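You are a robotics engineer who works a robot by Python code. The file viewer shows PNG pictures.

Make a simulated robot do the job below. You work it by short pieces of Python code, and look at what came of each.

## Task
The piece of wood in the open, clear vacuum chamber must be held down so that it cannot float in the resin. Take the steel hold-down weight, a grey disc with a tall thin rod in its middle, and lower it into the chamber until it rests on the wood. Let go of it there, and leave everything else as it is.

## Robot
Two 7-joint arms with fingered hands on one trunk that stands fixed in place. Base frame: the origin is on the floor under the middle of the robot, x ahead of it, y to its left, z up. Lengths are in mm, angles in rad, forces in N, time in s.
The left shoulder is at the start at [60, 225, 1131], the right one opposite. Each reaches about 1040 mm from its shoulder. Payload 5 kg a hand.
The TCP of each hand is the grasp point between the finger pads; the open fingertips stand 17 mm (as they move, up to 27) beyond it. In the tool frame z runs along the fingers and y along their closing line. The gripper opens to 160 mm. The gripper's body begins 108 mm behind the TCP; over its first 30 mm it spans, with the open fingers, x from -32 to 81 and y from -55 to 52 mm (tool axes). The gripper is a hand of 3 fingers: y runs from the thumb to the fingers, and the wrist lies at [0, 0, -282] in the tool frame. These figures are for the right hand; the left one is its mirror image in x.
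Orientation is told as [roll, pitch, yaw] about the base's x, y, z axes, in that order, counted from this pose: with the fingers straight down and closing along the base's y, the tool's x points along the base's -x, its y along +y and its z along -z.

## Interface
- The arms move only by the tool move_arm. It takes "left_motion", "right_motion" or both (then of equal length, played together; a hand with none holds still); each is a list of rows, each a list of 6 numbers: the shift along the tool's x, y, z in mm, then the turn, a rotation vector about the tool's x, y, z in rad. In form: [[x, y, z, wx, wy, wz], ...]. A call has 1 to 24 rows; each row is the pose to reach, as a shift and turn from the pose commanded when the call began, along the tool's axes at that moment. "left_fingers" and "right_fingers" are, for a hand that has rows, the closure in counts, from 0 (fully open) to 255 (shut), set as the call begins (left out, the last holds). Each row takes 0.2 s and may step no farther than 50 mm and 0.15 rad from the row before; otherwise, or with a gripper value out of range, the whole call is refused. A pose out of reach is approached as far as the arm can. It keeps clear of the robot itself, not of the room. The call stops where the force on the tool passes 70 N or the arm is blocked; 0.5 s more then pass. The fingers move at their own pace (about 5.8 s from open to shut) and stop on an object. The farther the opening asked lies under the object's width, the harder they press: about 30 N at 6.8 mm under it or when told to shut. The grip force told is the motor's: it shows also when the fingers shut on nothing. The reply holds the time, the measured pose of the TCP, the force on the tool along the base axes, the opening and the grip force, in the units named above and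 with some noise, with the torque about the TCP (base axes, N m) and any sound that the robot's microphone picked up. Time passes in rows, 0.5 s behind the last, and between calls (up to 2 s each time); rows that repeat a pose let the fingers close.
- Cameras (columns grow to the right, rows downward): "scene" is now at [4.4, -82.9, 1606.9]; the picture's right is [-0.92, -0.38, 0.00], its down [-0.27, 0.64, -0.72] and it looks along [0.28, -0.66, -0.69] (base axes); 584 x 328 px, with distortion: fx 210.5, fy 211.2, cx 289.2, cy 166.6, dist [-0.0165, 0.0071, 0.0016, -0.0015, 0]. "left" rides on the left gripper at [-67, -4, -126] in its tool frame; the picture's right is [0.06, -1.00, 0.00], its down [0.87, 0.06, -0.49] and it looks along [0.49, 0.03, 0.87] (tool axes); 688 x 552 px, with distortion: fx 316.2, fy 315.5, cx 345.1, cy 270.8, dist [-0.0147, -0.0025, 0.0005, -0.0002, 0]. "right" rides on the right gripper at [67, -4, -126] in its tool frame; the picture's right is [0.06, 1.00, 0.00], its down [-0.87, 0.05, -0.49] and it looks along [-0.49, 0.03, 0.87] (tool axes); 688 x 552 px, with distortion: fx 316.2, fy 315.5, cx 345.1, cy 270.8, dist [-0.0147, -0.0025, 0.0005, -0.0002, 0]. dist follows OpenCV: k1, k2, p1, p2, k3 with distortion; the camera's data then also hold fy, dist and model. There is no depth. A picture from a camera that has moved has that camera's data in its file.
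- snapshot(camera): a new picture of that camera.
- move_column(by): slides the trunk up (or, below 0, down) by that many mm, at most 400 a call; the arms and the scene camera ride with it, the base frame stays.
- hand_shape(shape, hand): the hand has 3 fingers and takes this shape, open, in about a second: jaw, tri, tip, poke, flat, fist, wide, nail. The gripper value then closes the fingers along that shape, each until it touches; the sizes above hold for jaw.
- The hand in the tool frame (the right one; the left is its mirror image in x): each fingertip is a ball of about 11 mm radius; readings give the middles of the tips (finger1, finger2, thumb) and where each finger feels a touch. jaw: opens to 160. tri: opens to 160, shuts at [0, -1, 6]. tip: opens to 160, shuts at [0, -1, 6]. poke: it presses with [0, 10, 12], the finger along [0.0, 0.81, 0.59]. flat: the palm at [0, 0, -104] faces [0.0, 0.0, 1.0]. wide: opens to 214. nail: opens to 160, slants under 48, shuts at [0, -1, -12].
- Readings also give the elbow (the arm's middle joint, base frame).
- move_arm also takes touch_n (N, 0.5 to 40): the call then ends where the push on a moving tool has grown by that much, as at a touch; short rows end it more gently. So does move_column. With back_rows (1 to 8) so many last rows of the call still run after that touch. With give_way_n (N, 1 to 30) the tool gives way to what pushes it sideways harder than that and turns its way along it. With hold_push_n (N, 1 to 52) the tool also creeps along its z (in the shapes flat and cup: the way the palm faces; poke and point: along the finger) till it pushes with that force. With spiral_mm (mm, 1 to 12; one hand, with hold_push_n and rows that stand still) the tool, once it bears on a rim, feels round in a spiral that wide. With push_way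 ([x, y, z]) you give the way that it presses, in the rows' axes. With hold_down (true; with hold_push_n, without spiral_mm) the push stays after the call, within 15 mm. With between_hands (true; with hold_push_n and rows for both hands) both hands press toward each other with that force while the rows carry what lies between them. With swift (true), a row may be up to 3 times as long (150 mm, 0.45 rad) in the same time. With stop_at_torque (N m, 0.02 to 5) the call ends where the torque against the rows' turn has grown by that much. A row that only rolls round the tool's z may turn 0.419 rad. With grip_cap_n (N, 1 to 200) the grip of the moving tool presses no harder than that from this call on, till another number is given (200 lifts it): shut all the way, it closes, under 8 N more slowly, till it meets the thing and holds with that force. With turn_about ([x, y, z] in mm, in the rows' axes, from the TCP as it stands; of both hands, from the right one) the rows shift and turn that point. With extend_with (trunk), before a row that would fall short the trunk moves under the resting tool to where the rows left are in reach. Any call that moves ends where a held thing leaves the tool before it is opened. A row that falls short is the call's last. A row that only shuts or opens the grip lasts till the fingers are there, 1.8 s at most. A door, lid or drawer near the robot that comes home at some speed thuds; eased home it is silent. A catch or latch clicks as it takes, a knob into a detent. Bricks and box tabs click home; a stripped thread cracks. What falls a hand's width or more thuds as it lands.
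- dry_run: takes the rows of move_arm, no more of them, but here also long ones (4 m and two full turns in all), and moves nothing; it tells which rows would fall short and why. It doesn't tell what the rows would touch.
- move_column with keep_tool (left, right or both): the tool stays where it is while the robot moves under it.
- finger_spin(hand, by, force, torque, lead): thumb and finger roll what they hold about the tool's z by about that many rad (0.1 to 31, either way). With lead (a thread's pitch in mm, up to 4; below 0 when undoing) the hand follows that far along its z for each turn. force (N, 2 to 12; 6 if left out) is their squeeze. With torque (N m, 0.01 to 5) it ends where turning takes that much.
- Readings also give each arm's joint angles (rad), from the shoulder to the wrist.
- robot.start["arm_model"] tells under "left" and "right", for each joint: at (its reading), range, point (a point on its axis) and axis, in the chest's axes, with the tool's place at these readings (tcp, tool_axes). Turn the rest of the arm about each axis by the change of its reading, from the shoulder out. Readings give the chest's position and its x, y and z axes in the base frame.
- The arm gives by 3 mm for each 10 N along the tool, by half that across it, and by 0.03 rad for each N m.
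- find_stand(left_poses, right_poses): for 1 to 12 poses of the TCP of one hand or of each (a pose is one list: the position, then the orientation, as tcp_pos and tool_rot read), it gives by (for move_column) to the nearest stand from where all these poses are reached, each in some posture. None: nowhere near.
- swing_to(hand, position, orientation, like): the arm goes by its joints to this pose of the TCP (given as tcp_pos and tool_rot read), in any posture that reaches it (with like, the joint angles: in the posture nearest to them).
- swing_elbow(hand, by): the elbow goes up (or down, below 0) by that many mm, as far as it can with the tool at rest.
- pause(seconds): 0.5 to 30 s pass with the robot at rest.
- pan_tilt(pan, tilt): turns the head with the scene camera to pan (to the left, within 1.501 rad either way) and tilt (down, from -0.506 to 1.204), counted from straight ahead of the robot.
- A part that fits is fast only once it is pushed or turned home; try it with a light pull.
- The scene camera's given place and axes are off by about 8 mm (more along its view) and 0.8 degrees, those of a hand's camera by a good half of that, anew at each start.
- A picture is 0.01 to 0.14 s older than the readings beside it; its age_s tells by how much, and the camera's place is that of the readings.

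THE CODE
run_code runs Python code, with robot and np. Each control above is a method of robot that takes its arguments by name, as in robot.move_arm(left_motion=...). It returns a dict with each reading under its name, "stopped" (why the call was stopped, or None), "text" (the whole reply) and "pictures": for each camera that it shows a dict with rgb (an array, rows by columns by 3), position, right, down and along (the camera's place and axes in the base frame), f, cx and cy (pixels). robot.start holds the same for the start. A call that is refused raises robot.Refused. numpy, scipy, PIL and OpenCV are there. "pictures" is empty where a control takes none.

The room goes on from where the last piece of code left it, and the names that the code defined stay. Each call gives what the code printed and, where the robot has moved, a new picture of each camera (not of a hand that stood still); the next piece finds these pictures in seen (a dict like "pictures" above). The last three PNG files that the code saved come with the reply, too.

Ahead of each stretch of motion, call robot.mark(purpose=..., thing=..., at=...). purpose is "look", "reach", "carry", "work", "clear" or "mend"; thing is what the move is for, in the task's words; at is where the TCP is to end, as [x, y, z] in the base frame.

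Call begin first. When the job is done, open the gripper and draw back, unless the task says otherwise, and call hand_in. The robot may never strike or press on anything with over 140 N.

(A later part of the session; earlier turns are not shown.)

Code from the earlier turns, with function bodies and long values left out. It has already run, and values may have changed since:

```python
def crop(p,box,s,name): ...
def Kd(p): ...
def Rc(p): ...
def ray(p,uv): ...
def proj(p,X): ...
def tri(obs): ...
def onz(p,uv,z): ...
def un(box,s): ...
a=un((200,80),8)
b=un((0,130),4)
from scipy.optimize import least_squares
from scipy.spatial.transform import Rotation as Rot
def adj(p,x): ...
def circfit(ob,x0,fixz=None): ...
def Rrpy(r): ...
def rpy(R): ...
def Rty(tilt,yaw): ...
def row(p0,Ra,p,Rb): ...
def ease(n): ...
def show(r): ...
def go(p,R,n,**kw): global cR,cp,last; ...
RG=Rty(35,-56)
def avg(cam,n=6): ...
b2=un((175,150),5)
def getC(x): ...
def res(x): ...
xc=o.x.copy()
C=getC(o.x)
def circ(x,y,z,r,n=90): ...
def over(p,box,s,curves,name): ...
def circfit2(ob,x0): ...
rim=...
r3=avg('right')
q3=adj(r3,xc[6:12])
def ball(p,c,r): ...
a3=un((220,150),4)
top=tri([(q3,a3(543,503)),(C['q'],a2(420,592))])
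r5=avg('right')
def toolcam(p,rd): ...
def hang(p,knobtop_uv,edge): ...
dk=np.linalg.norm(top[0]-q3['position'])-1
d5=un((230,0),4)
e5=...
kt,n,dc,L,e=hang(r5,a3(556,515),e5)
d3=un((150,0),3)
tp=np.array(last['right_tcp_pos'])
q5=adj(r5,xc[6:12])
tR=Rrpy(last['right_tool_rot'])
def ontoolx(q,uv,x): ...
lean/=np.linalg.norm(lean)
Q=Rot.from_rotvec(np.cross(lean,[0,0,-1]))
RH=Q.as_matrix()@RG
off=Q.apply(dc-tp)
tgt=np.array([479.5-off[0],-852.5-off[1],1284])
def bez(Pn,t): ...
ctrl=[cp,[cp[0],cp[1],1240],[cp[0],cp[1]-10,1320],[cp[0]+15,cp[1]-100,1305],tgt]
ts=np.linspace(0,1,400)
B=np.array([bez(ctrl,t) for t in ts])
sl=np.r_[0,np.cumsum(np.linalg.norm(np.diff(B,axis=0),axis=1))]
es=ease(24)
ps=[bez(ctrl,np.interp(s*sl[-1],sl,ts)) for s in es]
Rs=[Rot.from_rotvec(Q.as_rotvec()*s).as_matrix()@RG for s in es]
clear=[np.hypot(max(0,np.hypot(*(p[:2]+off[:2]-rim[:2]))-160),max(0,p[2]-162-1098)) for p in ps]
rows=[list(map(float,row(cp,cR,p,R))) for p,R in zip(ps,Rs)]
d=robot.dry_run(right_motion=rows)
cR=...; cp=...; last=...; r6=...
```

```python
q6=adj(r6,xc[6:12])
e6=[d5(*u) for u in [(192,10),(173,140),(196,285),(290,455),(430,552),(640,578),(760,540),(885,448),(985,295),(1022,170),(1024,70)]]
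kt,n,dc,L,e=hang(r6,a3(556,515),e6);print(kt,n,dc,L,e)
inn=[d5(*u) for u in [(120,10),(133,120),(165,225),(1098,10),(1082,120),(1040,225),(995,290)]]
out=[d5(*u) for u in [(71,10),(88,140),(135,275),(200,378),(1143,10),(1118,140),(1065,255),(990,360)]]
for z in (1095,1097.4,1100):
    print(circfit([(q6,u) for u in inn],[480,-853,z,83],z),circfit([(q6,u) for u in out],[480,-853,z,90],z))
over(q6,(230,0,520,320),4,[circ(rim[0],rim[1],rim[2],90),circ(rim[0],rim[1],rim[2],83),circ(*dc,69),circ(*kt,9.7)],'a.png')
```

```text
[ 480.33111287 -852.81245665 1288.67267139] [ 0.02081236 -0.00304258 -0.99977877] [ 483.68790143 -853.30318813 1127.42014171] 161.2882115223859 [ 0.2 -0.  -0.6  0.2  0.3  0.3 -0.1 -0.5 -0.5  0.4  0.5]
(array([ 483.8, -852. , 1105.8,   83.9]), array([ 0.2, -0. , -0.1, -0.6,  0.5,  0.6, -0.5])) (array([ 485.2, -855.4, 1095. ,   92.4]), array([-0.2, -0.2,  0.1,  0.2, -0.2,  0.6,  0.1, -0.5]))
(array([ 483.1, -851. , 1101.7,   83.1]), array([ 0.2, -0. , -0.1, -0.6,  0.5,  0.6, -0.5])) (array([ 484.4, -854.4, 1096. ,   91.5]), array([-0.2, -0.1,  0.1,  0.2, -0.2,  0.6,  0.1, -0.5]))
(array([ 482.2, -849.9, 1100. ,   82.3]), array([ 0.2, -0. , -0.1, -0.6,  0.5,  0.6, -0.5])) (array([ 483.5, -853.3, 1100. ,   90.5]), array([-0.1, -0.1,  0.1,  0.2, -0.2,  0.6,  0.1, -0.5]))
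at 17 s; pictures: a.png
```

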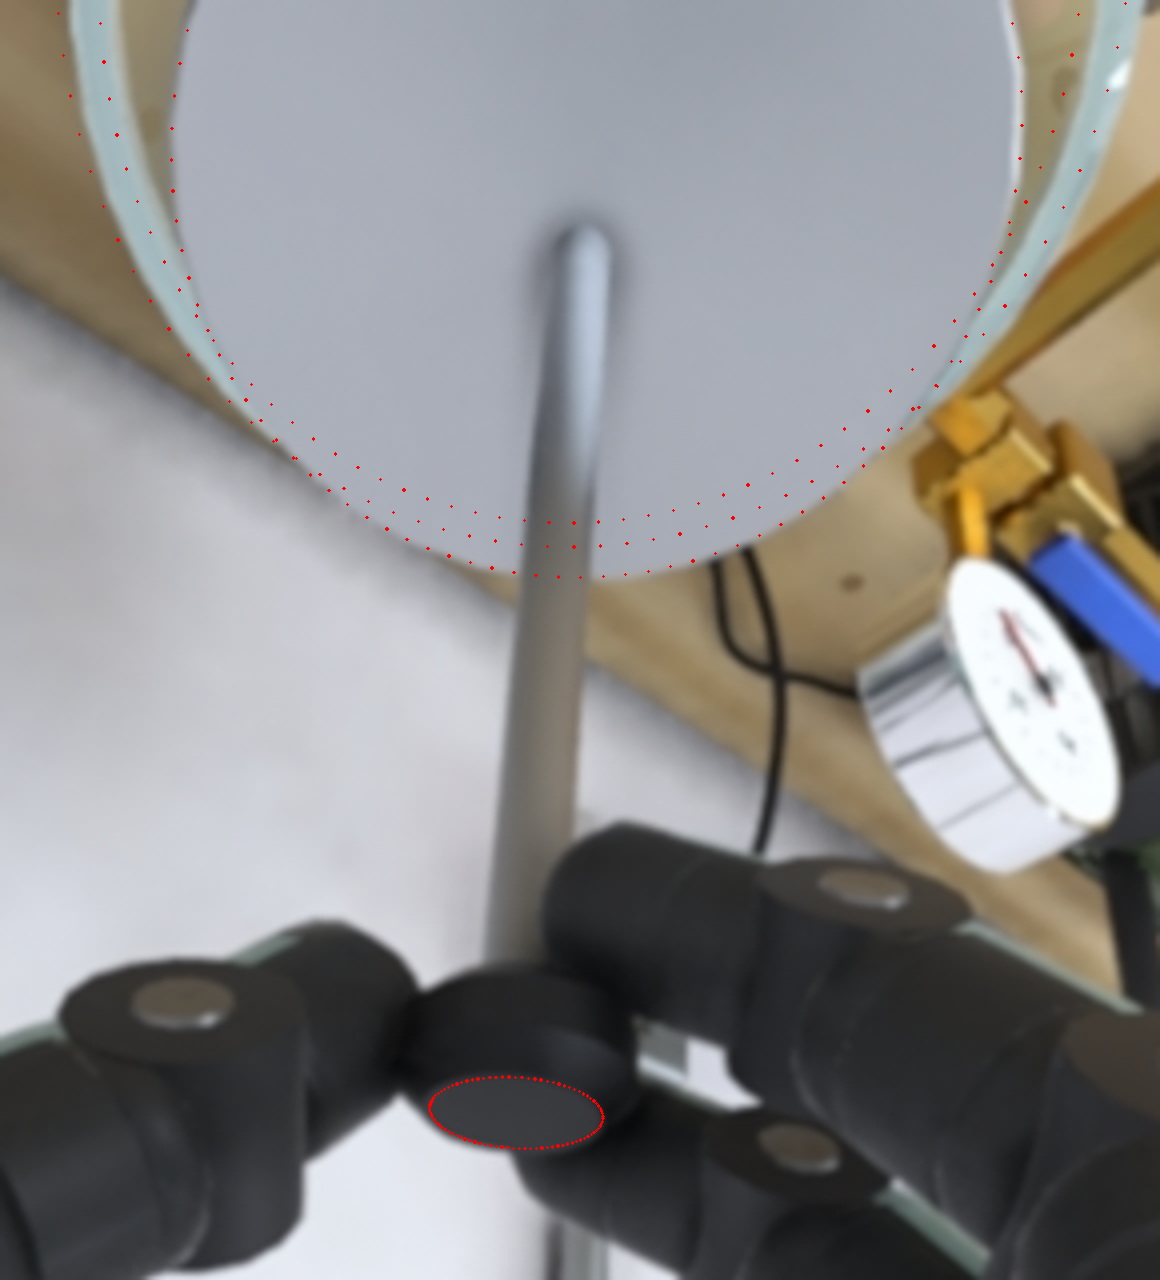

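```python
p=cp+[-1.5,1,0];p[2]=1114
robot.mark(purpose='carry',thing='steel hold-down weight',at=[float(v) for v in p])
r=go(p,RH,20)
r7=avg('right');s7=avg('scene');crop(r7,(190,0,560,300),3,'a.png');crop(s7,(200,60,330,190),8,'b.png')
```

```text
time_s: 21.7
left_tcp_pos: [447.6, -52.3, 1352.3]
left_tool_rot: [-0.001, 0.001, 0.0]
left_force: [0.2, -0.2, 0.1]
left_torque: [-0.01, -0.02, 0.02]
left_width: 159.6
left_grasp_force: 0.0
left_shape: jaw
left_fingertips: [[-16.0, 91.5, 5.7], [15.2, 90.6, 6.2], [0.6, -91.4, 5.3]]
left_joint angles: [-0.89, 0.506, -0.087, 1.049, -1.066, 2.334, 1.485]
left_elbow: [206.1, 173.5, 1504.0]
right_tcp_pos: [471.3, -854.7, 1114.6]
right_tool_rot: [-0.044, -0.615, -0.949]
right_force: [0.5, 0.3, -6.1]
right_torque: [0.02, 0.06, -0.01]
right_width: 16.6
right_grasp_force: 29.6
right_shape: jaw
right_fingertips: [[15.0, 15.9, 5.3], [-14.6, 15.7, 5.4], [-0.3, -16.6, 3.5]]
right_touch: [[10.3, 14.0, 2.1], [-10.2, 10.9, 1.6], [1.9, -8.7, 2.3]]
right_joint angles: [0.876, 0.286, 0.007, 1.412, -0.649, 0.682, -1.438]
right_elbow: [156.5, -463.4, 1441.4]
right joints allow a turn about the tool's z of: [5.76, -1.745]
trunk travel left (down, up): [-519.0, 71.0]
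chest position: [0.3, -0.8, 1129.6]
chest axes: [[1.0, 0.0, -0.0003], [0.0, 1.0, 0.0006], [0.0003, -0.0006, 1.0]]
head pan, tilt: [-1.176, 0.768]
at 22 s; pictures: scene, right, a.png, b.png
```

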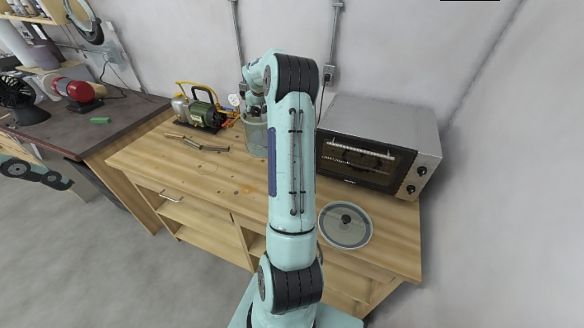

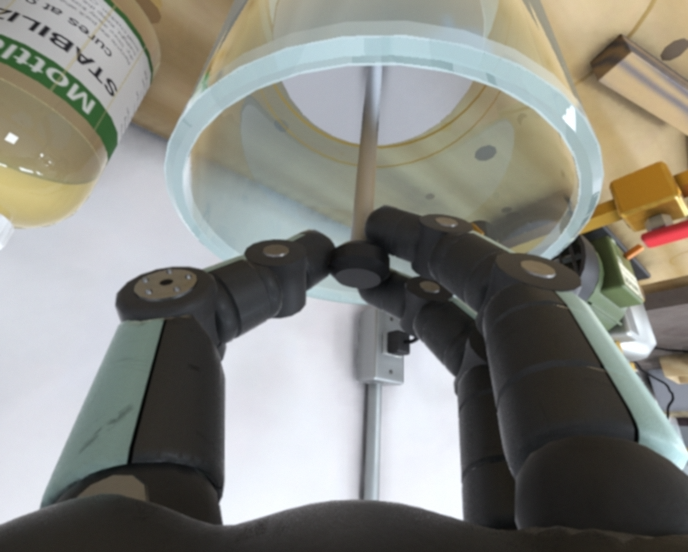

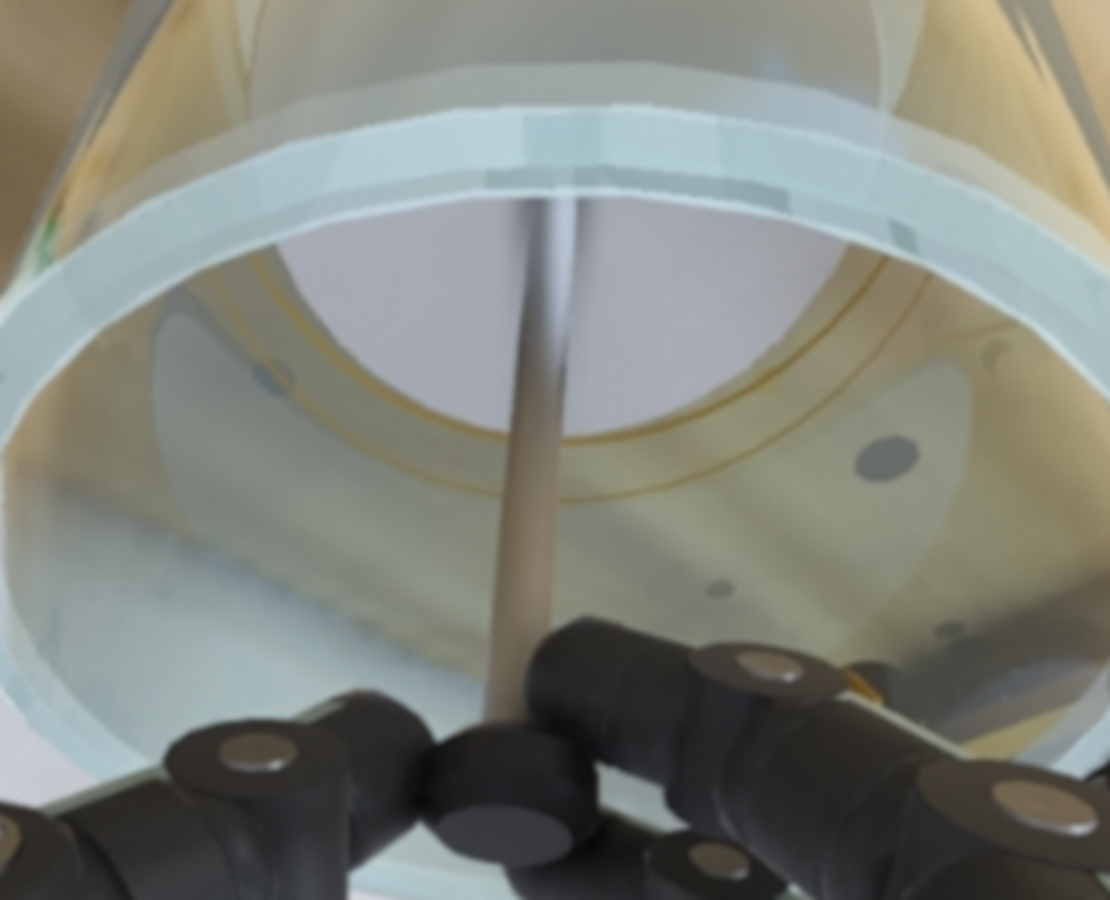

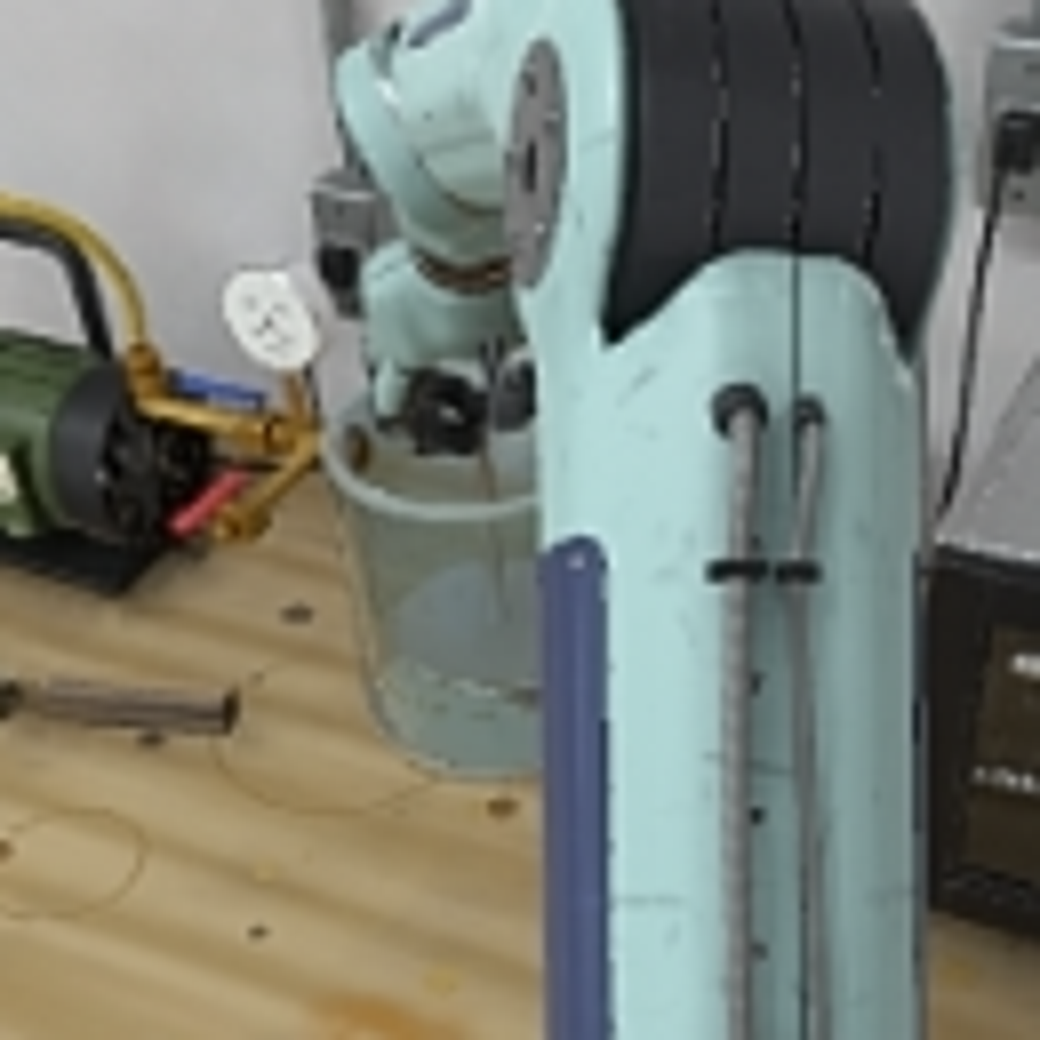

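```python
q7=adj(r7,xc[6:12]);d7=un((190,0),3)
e7=[d7(*u) for u in [(278,248),(320,325),(390,392),(480,430),(600,436),(690,408),(775,345),(845,248)]]
kt,n,dc,L,e=hang(r7,d7(506,836),e7);print(kt,n,dc,L,e)
inn=[d7(*u) for u in [(5,480),(45,385),(200,275),(400,207),(600,196),(800,226),(1020,325),(10,590),(60,700),(1060,725)]]+[(581,180)]
for z in (1095,1097.4,1100): print(z,circfit([(q7,u) for u in inn],[480,-853,z,83],z))
for z in (927,930,933):
    print(z,'q',np.mean([onz(C['q'],b2(*uv),z) for uv in [(297,272),(320,238),(685,385),(655,413)]],0).round(1),
     'r',onz(C['r'],b(336,217),z).round(1),onz(C['r'],b(408,435),z).round(1),onz(C['r'],b(414,210),z-21).round(1),onz(C['r'],b(474,415),z-21).round(1))
```

```text
[ 475.25723021 -852.77341138 1120.35945656] [ 0.02954761 -0.01938812 -0.99937532] [ 480.09618189 -855.94856444  956.69380194] 163.7679564301413 [-0.4  0.1  0.5 -0.3 -0.2  0.2 -0.2  0.2]
1095 (array([ 481.1, -852.9, -376. ,   83.3]), array([-0.1,  0.7, -0.3, -0.1, -0.4, -0.4, -0.1, -0.9,  0.9, -1.5,  2.3]))
1097.4 (array([ 478.7, -850. , 1096.7,   80.9]), array([-0.1,  0.6, -0.3, -0.1, -0.4, -0.4, -0.1, -0.9,  0.9, -1.5,  2.2]))
1100 (array([ 476.1, -846.8, 1100. ,   78.3]), array([-0.1,  0.6, -0.3, -0.1, -0.4, -0.4, -0.1, -0.8,  0.8, -1.5,  2.1]))
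927 q [ 479.9 -854.3  927. ] r [ 417.2 -864.5  927. ] [ 537.8 -865.4  927. ] [ 417.6 -838.9  906. ] [ 533.3 -840.7  906. ]
930 q [ 478.3 -850.1  930. ] r [ 416.3 -862.   930. ] [ 536.4 -863.   930. ] [ 416.8 -836.6  909. ] [ 532.  -838.5  909. ]
933 q [ 476.8 -845.9  933. ] r [ 415.4 -859.5  933. ] [ 534.9 -860.5  933. ] [ 415.9 -834.4  912. ] [ 530.6 -836.2  912. ]
at 22 s; pictures: none, as the robot has not moved
```

```python
end=cp+[1.5,2,-33]
robot.mark(purpose='carry',thing='steel hold-down weight',at=[float(end[0]),float(end[1]),1090.])
dz=[2,6,10,13,16,18,20,21.5,23,24.5,26,27.5,29,30.5,32,33.5]
rows=[list(map(float,row(cp,cR,cp+[1.5*min(1,d/13),2*min(1,d/13),-d],cR))) for d in dz]
last=robot.move_arm(right_motion=rows,touch_n=4);show(last);print(last['text'][:300])
r8=avg('right');s8=avg('scene');crop(r8,(190,0,560,300),3,'a.png');crop(s8,(200,60,330,190),8,'b.png')
```

```text
{'stopped': "stopped in row 11 (right hand): the force on the tool changed by as much as was asked; the commanded pose now lies on the row's line, as far along as the tool got", 'time_s': 24.5, 'right_tcp_pos': [474.6, -850.1, 1090.7], 'right_tool_rot': [-0.048, -0.617, -0.947], 'right_force': [-0.3, -0.6, -3.5], 'right_torque': [-0.02, 0.11, 0.01], 'right_width': 16.6, 'right_grasp_force': 29.8, 'right_shape': 'jaw', 'right_fingertips': [[15.0, 15.9, 5.3], [-14.6, 15.7, 5.4], [-0.3, -16.6, 3.5]], 'right_touch': [[10.2, 13.8, 1.6], [-10.5, 11.4, 2.6], [1.7, -8.9, 2.0]], 'right_joint angles': [0.862, 0.305, -0.01, 1.447, -0.665, 0.627, -1.382], 'right_elbow': [160.7, -465.6, 1436.6], 'chest position': [0.2, -0.6, 1129.6]}
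time_s: 24.5
left_tcp_pos: [447.5, -52.0, 1352.3]
left_tool_rot: [-0.001, 0.001, 0.0]
left_force: [0.6, 0.3, 0.2]
left_torque: [0.01, 0.02, 0.01]
left_width: 159.6
left_grasp_force: 0.0
left_shape: jaw
left_fingertips: [[-16.0, 91.5, 5.7], [15.2, 90.6, 6.2], [0.6, -91.4, 5.3]]
left_joint angles: [-0
at 24 s; pictures: scene, right, a.png, b.png
```

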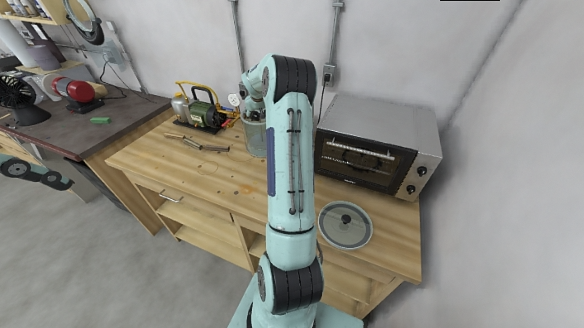

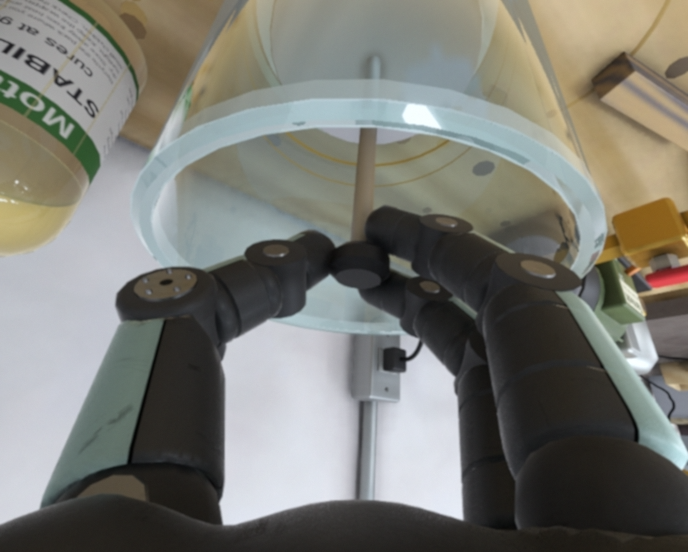

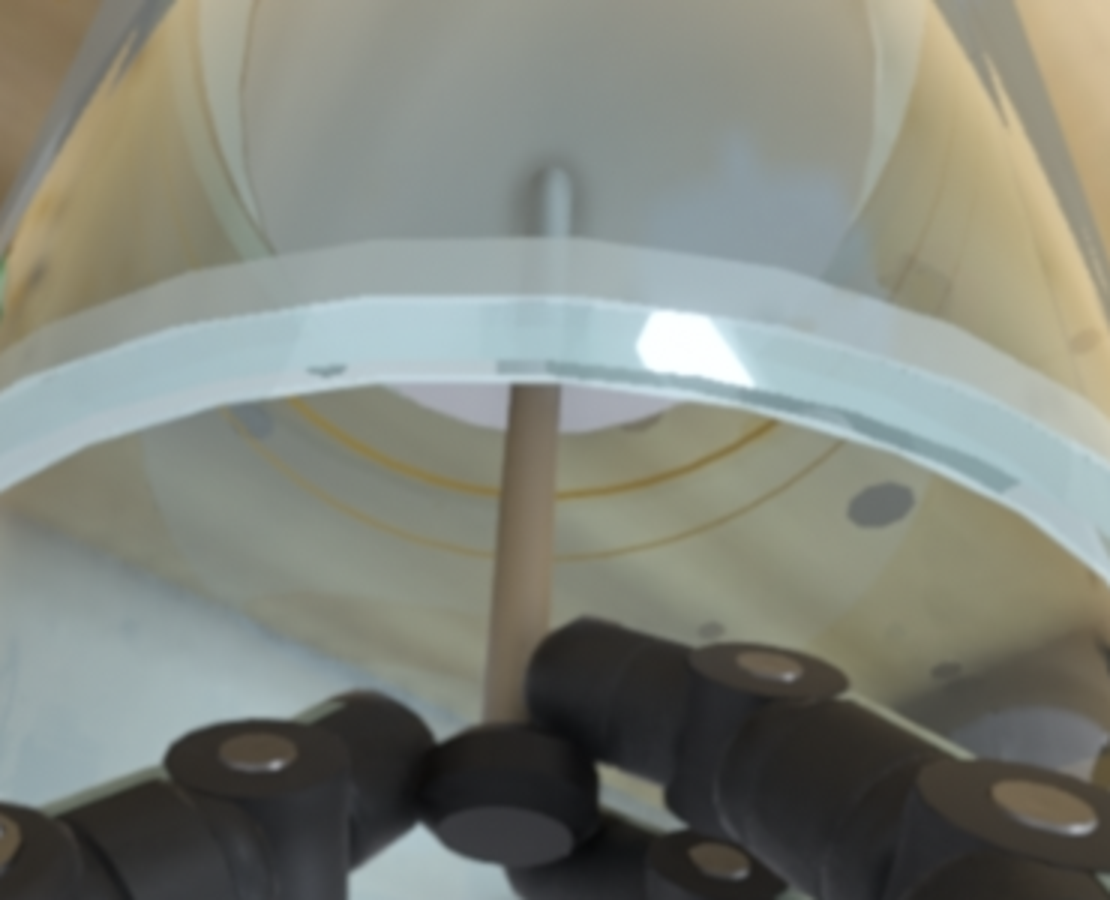

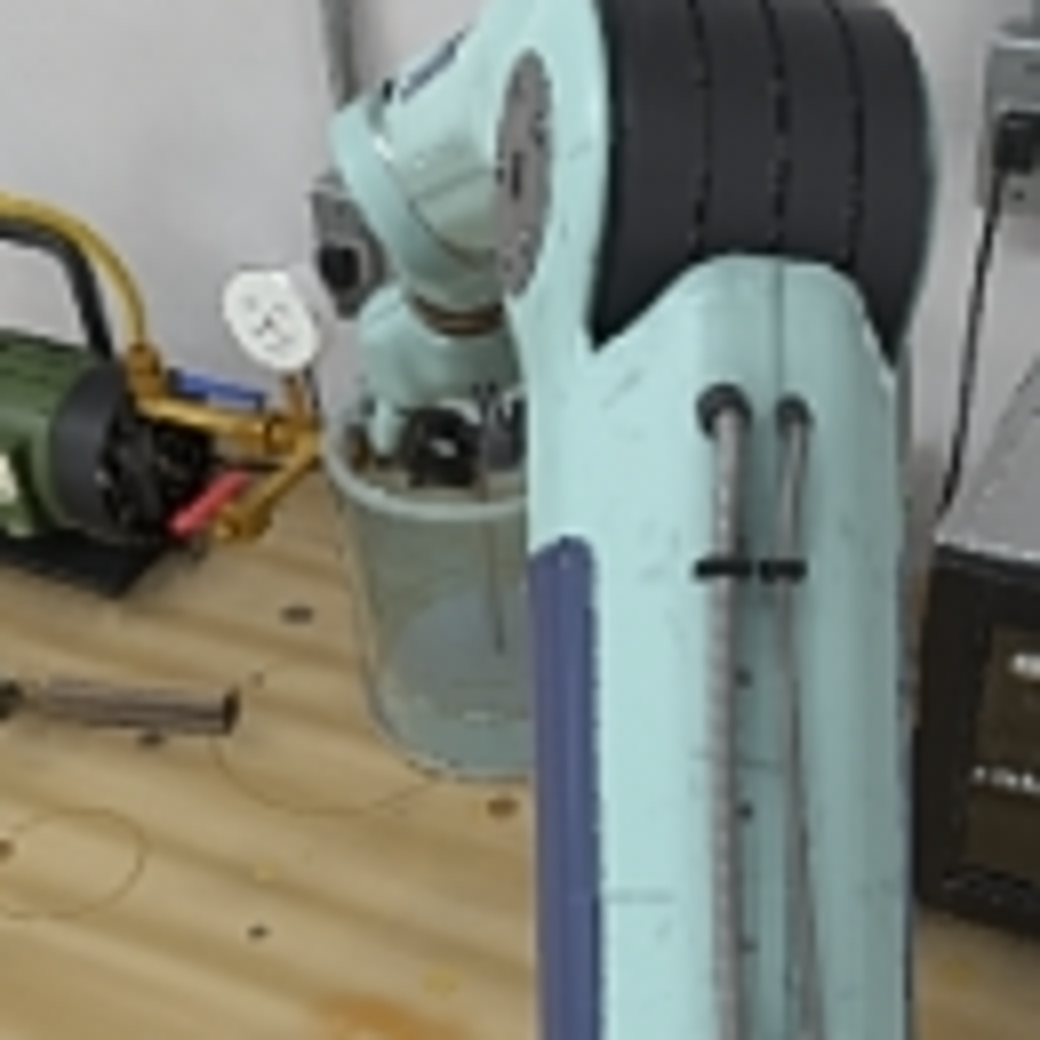

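```python
cp=np.array([end[0],end[1],1090.5])
p=cp+[0,0,-1.5]
robot.mark(purpose='carry',thing='steel hold-down weight',at=[float(v) for v in p])
last=robot.move_arm(right_motion=[list(map(float,row(cp,cR,cp+[0,0,-d],cR))) for d in (.8,1.5)]);cp=p;show(last)
if last['right_force'][2]>-2:
    robot.mark(purpose='clear',thing='steel hold-down weight',at=[float(v) for v in p])
    last=robot.move_arm(right_motion=[[0,0,0,0,0,0]],right_fingers=180);show(last)
r9=avg('right');crop(r9,(190,0,560,300),3,'a.png')
```

```text
{'stopped': None, 'time_s': 25.0, 'right_tcp_pos': [473.3, -850.8, 1089.9], 'right_tool_rot': [-0.045, -0.617, -0.949], 'right_force': [0.7, -0.5, -2.9], 'right_torque': [-0.03, 0.08, 0.02], 'right_width': 16.6, 'right_grasp_force': 30.6, 'right_shape': 'jaw', 'right_fingertips': [[15.0, 15.9, 5.3], [-14.6, 15.7, 5.4], [-0.3, -16.6, 3.5]], 'right_touch': [[9.9, 13.3, 2.6], [-9.7, 11.6, 1.9], [1.7, -9.1, 2.4]], 'right_joint angles': [0.864, 0.304, -0.009, 1.449, -0.663, 0.623, -1.382], 'right_elbow': [160.7, -465.6, 1436.6], 'chest position': [0.3, -0.7, 1129.6]}
at 25 s; pictures: scene, a.png
```

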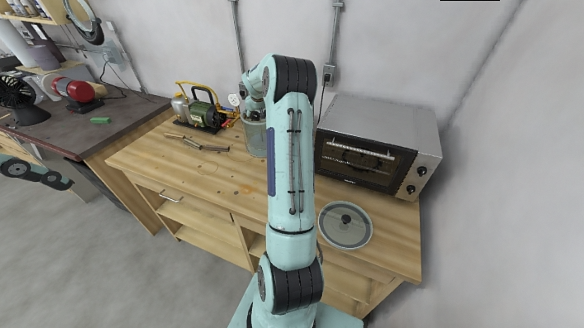

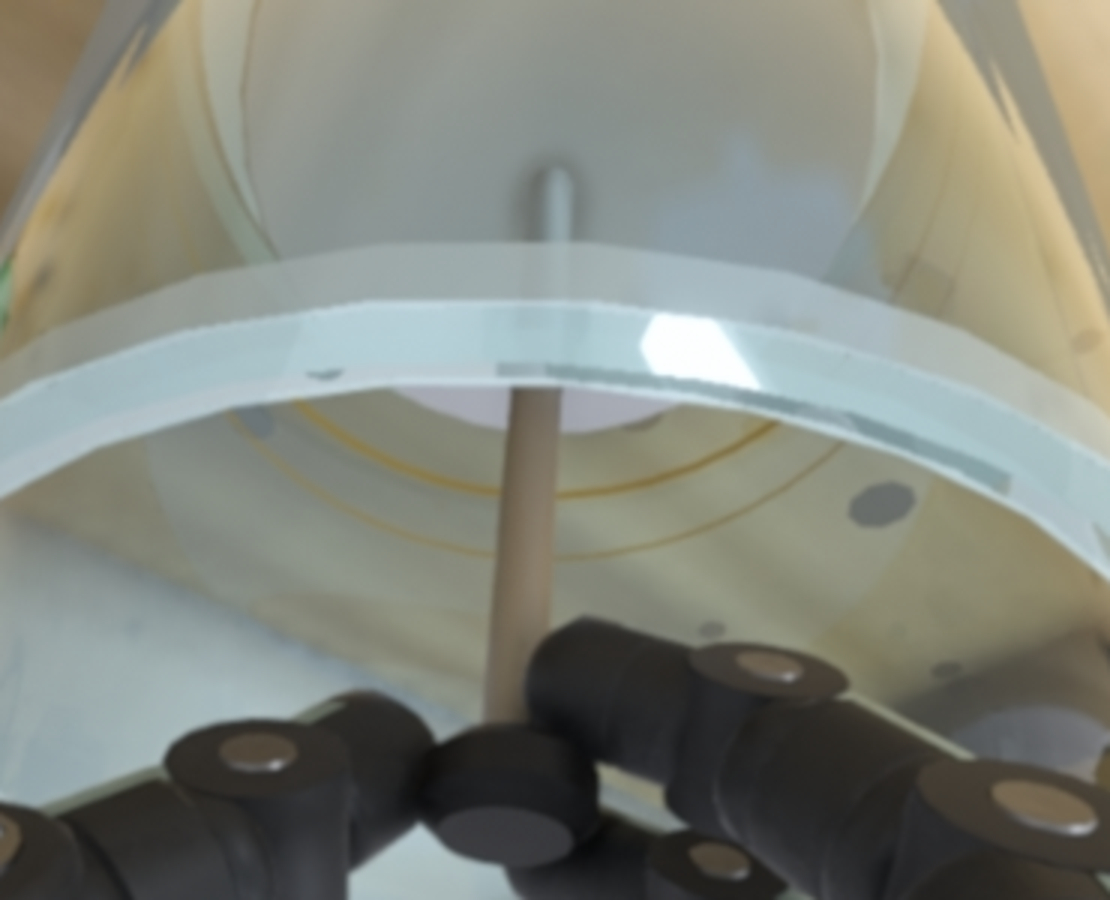

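```python
p=cp+[0,0,-1.5]
robot.mark(purpose='carry',thing='steel hold-down weight',at=[float(v) for v in p])
last=robot.move_arm(right_motion=[list(map(float,row(cp,cR,p,cR)))]);cp=p;show(last)
robot.mark(purpose='clear',thing='steel hold-down weight',at=[float(v) for v in p])
last=robot.move_arm(right_motion=[[0,0,0,0,0,0]],right_fingers=180);show(last)
r9=avg('right');crop(r9,(190,0,560,300),3,'a.png')
```

```text
{'stopped': None, 'time_s': 25.6, 'right_tcp_pos': [473.9, -852.1, 1090.5], 'right_tool_rot': [-0.047, -0.616, -0.946], 'right_force': [0.5, -0.4, -1.8], 'right_torque': [-0.01, 0.14, 0.02], 'right_width': 16.6, 'right_grasp_force': 29.7, 'right_shape': 'jaw', 'right_fingertips': [[15.0, 15.9, 5.3], [-14.6, 15.7, 5.4], [-0.3, -16.6, 3.5]], 'right_touch': [[11.7, 13.7, 1.6], [-9.6, 11.1, 1.9], [2.0, -9.6, 2.0]], 'right_joint angles': [0.864, 0.305, -0.01, 1.449, -0.663, 0.623, -1.382], 'right_elbow': [160.7, -465.6, 1436.6], 'chest position': [0.2, -0.6, 1129.7]}
{'stopped': None, 'time_s': 28.1, 'right_tcp_pos': [473.3, -852.1, 1091.4], 'right_tool_rot': [-0.047, -0.615, -0.946], 'right_force': [0.0, 0.4, 0.3], 'right_mean force': [0.39, -0.38, -1.14], 'right_torque': [0.01, -0.02, -0.01], 'right_width': 46.4, 'right_grasp_force': 0.1, 'right_shape': 'jaw', 'right_fingertips': [[14.7, 34.6, 6.4], [-15.1, 33.9, 5.5], [0.2, -35.8, 4.6]], 'right_joint angles': [0.862, 0.304, -0.01, 1.45, -0.665, 0.625, -1.382], 'right_elbow': [160.7, -465.6, 1436.6], 'chest position': [0.1, -0.4, 1129.6]}
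at 28 s; pictures: scene, right, a.png
```

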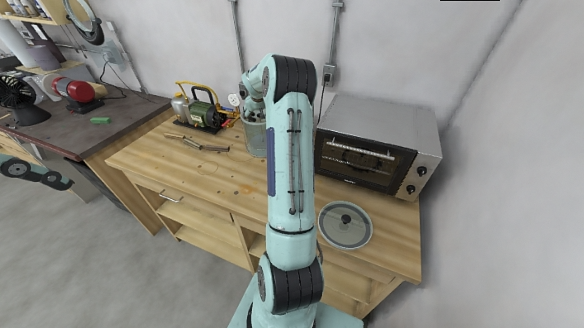

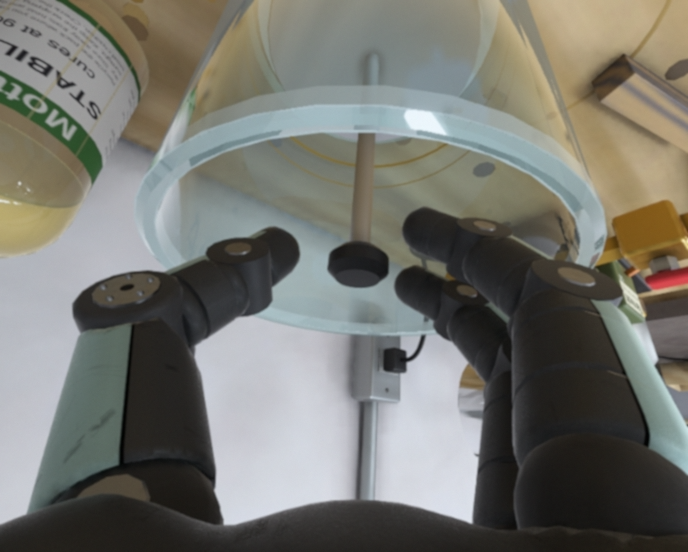

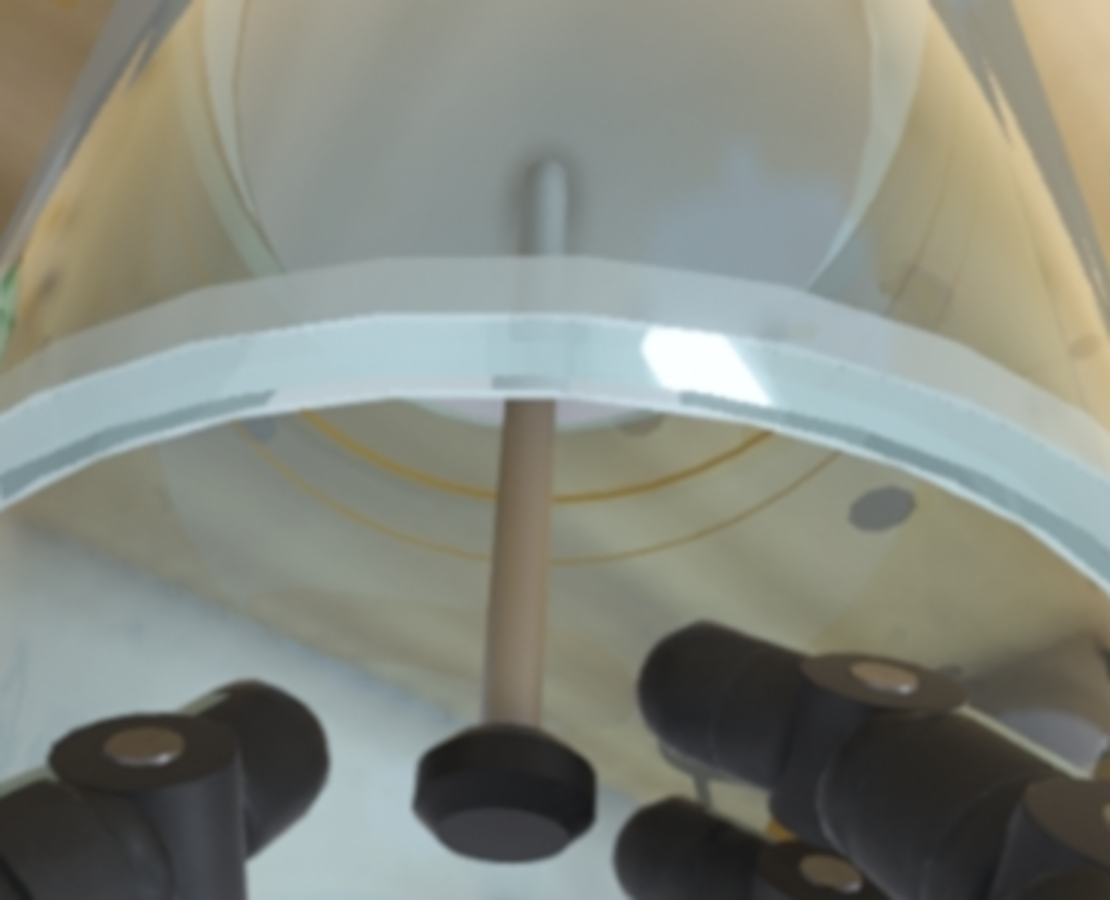

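```python
tgt=np.array([405,-690,1230.])
ctrl=[cp,cp+[-10,15,100],cp+[-35,70,135],tgt]
B=np.array([bez(ctrl,t) for t in ts]);sl=np.r_[0,np.cumsum(np.linalg.norm(np.diff(B,axis=0),axis=1))]
ps=[bez(ctrl,np.interp(s*sl[-1],sl,ts)) for s in ease(12)]
rows=[list(map(float,row(cp,cR,p,cR))) for p in ps]
robot.mark(purpose='clear',thing='steel hold-down weight',at=[float(v) for v in tgt])
last=robot.move_arm(right_motion=rows,right_fingers=60);cp=tgt;print(last['text'])
r10=avg('right');s10=avg('scene');q10=adj(r10,xc[6:12])
over(q10,(170,0,430,260),4,[circ(rim[0],rim[1],1096,90),circ(rim[0],rim[1],899,90),circ(479,-851,935,69),circ(479,-851,1096,9.7)],'a.png');crop(s10,(200,60,330,190),8,'b.png')
```

```text
time_s: 30.8
left_tcp_pos: [447.1, -53.5, 1351.5]
left_tool_rot: [-0.001, 0.001, 0.0]
left_force: [0.5, 0.0, -0.1]
left_torque: [-0.04, -0.02, -0.02]
left_width: 159.6
left_grasp_force: 0.1
left_shape: jaw
left_fingertips: [[-16.0, 91.5, 5.7], [15.2, 90.6, 6.2], [0.6, -91.4, 5.3]]
left_joint angles: [-0.89, 0.506, -0.087, 1.047, -1.066, 2.334, 1.485]
left_elbow: [206.1, 175.5, 1505.1]
right_tcp_pos: [406.0, -690.5, 1232.1]
right_tool_rot: [-0.047, -0.616, -0.946]
right_force: [-0.5, 0.3, -0.3]
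right_torque: [-0.02, 0.01, 0.02]
right_width: 120.2
right_grasp_force: 0.0
right_shape: jaw
right_fingertips: [[14.7, 70.7, 7.0], [-14.5, 71.9, 7.4], [-0.5, -73.2, 4.7]]
right_joint angles: [0.723, -0.175, 0.077, 1.796, -0.86, 0.895, -1.262]
right_elbow: [38.4, -341.2, 1515.5]
right joints allow a turn about the tool's z of: [5.236, -1.745]
trunk travel left (down, up): [-518.0, 72.0]
chest position: [0.1, -0.4, 1129.6]
chest axes: [[1.0, 0.0, -0.0001], [0.0, 1.0, 0.0002], [0.0001, -0.0002, 1.0]]
head pan, tilt: [-1.176, 0.768]
at 31 s; pictures: scene, right, a.png, b.png
```

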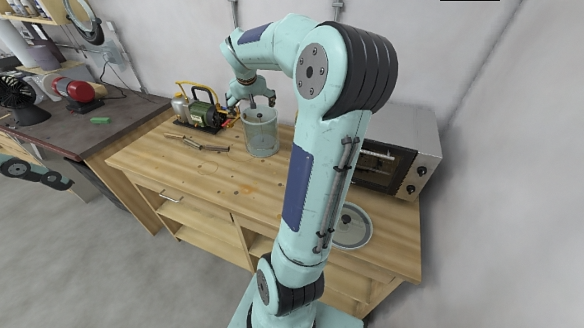

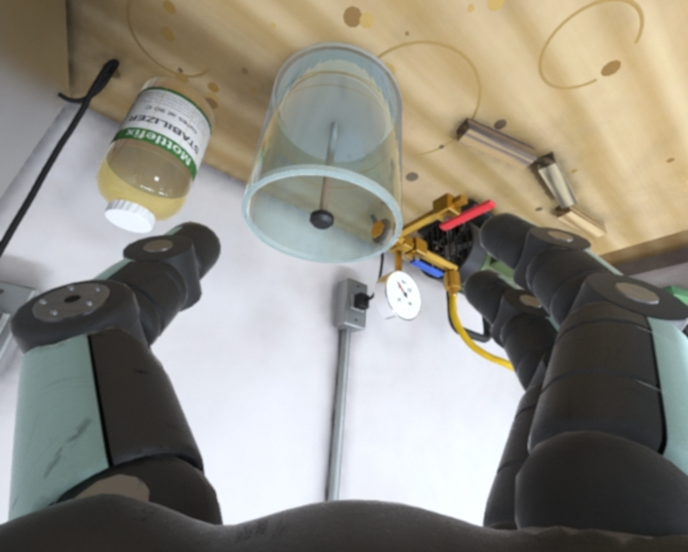

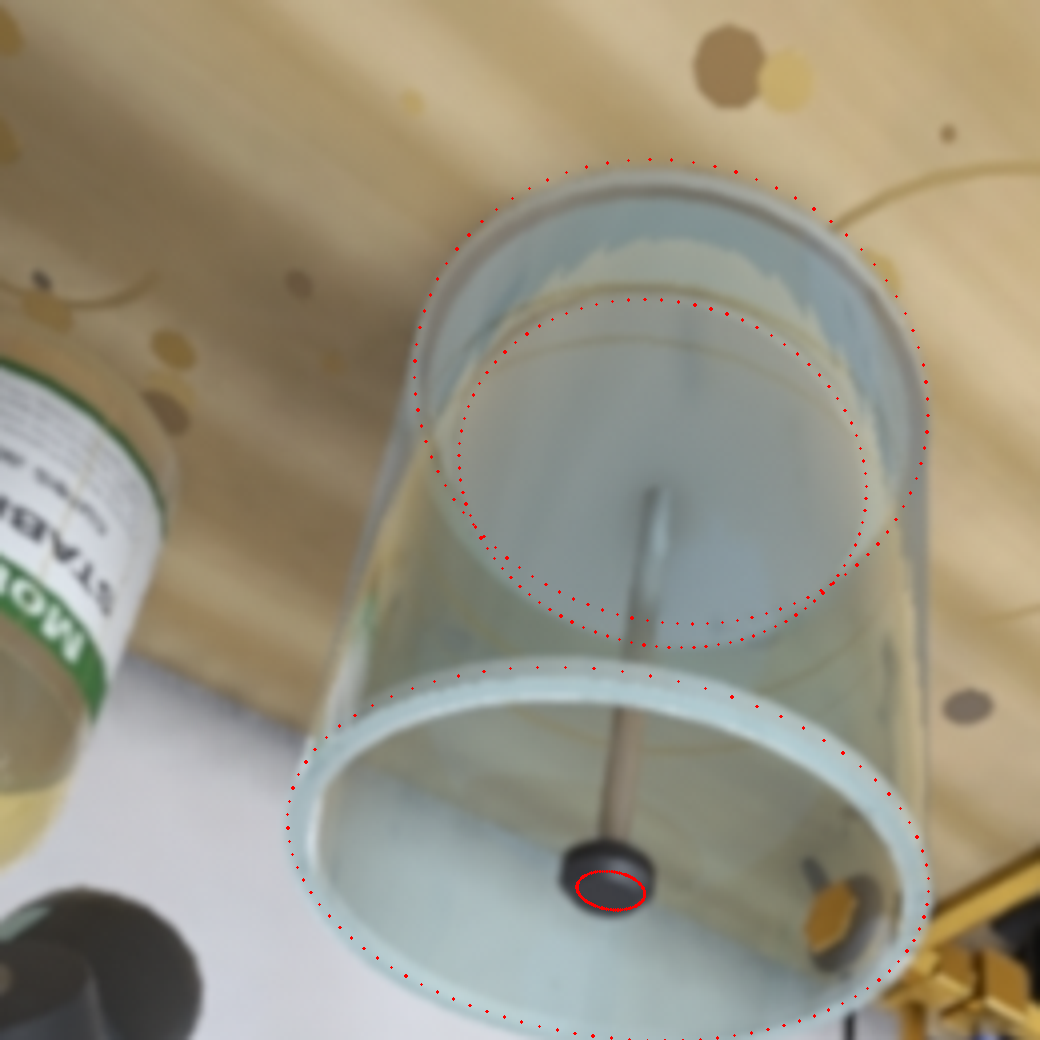

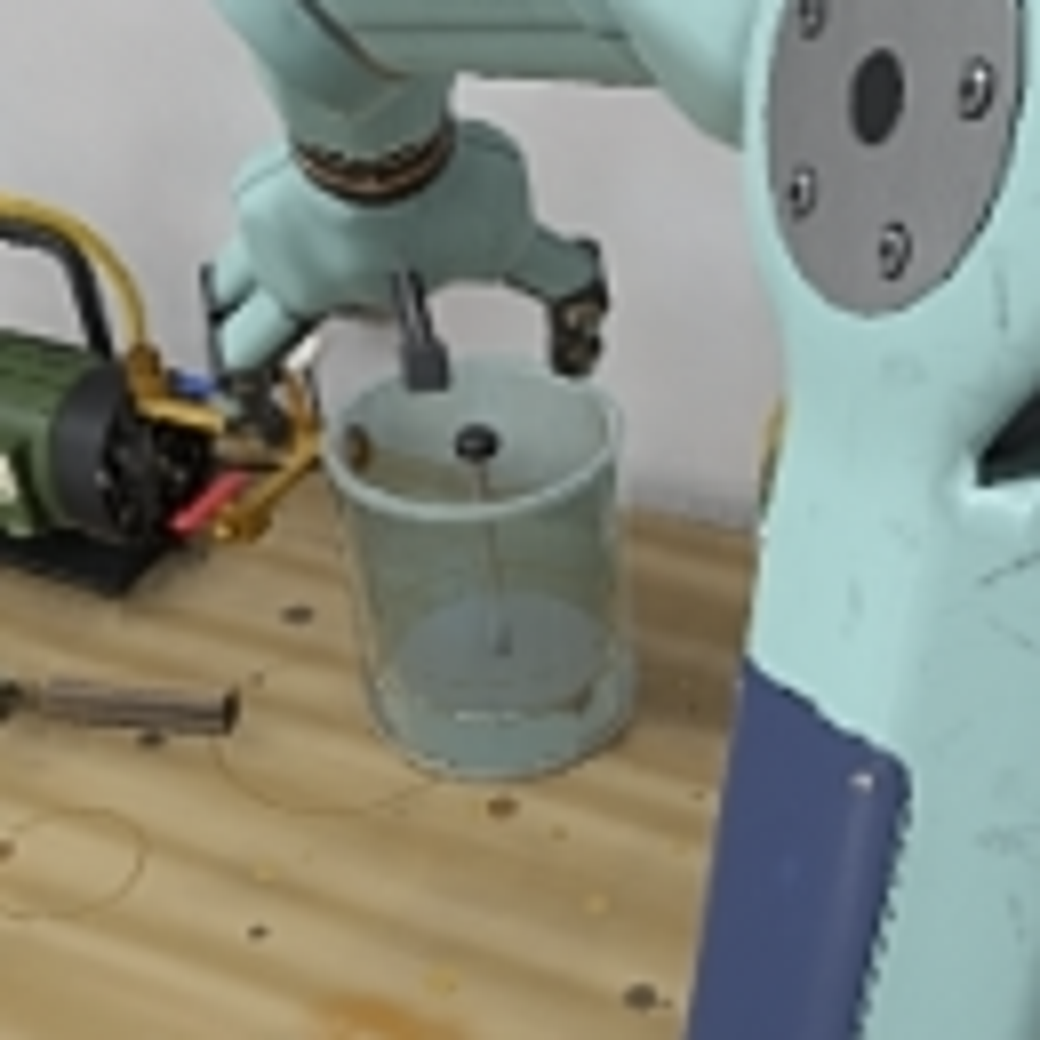

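Request:
hand_in()

```text
Handed in.
```

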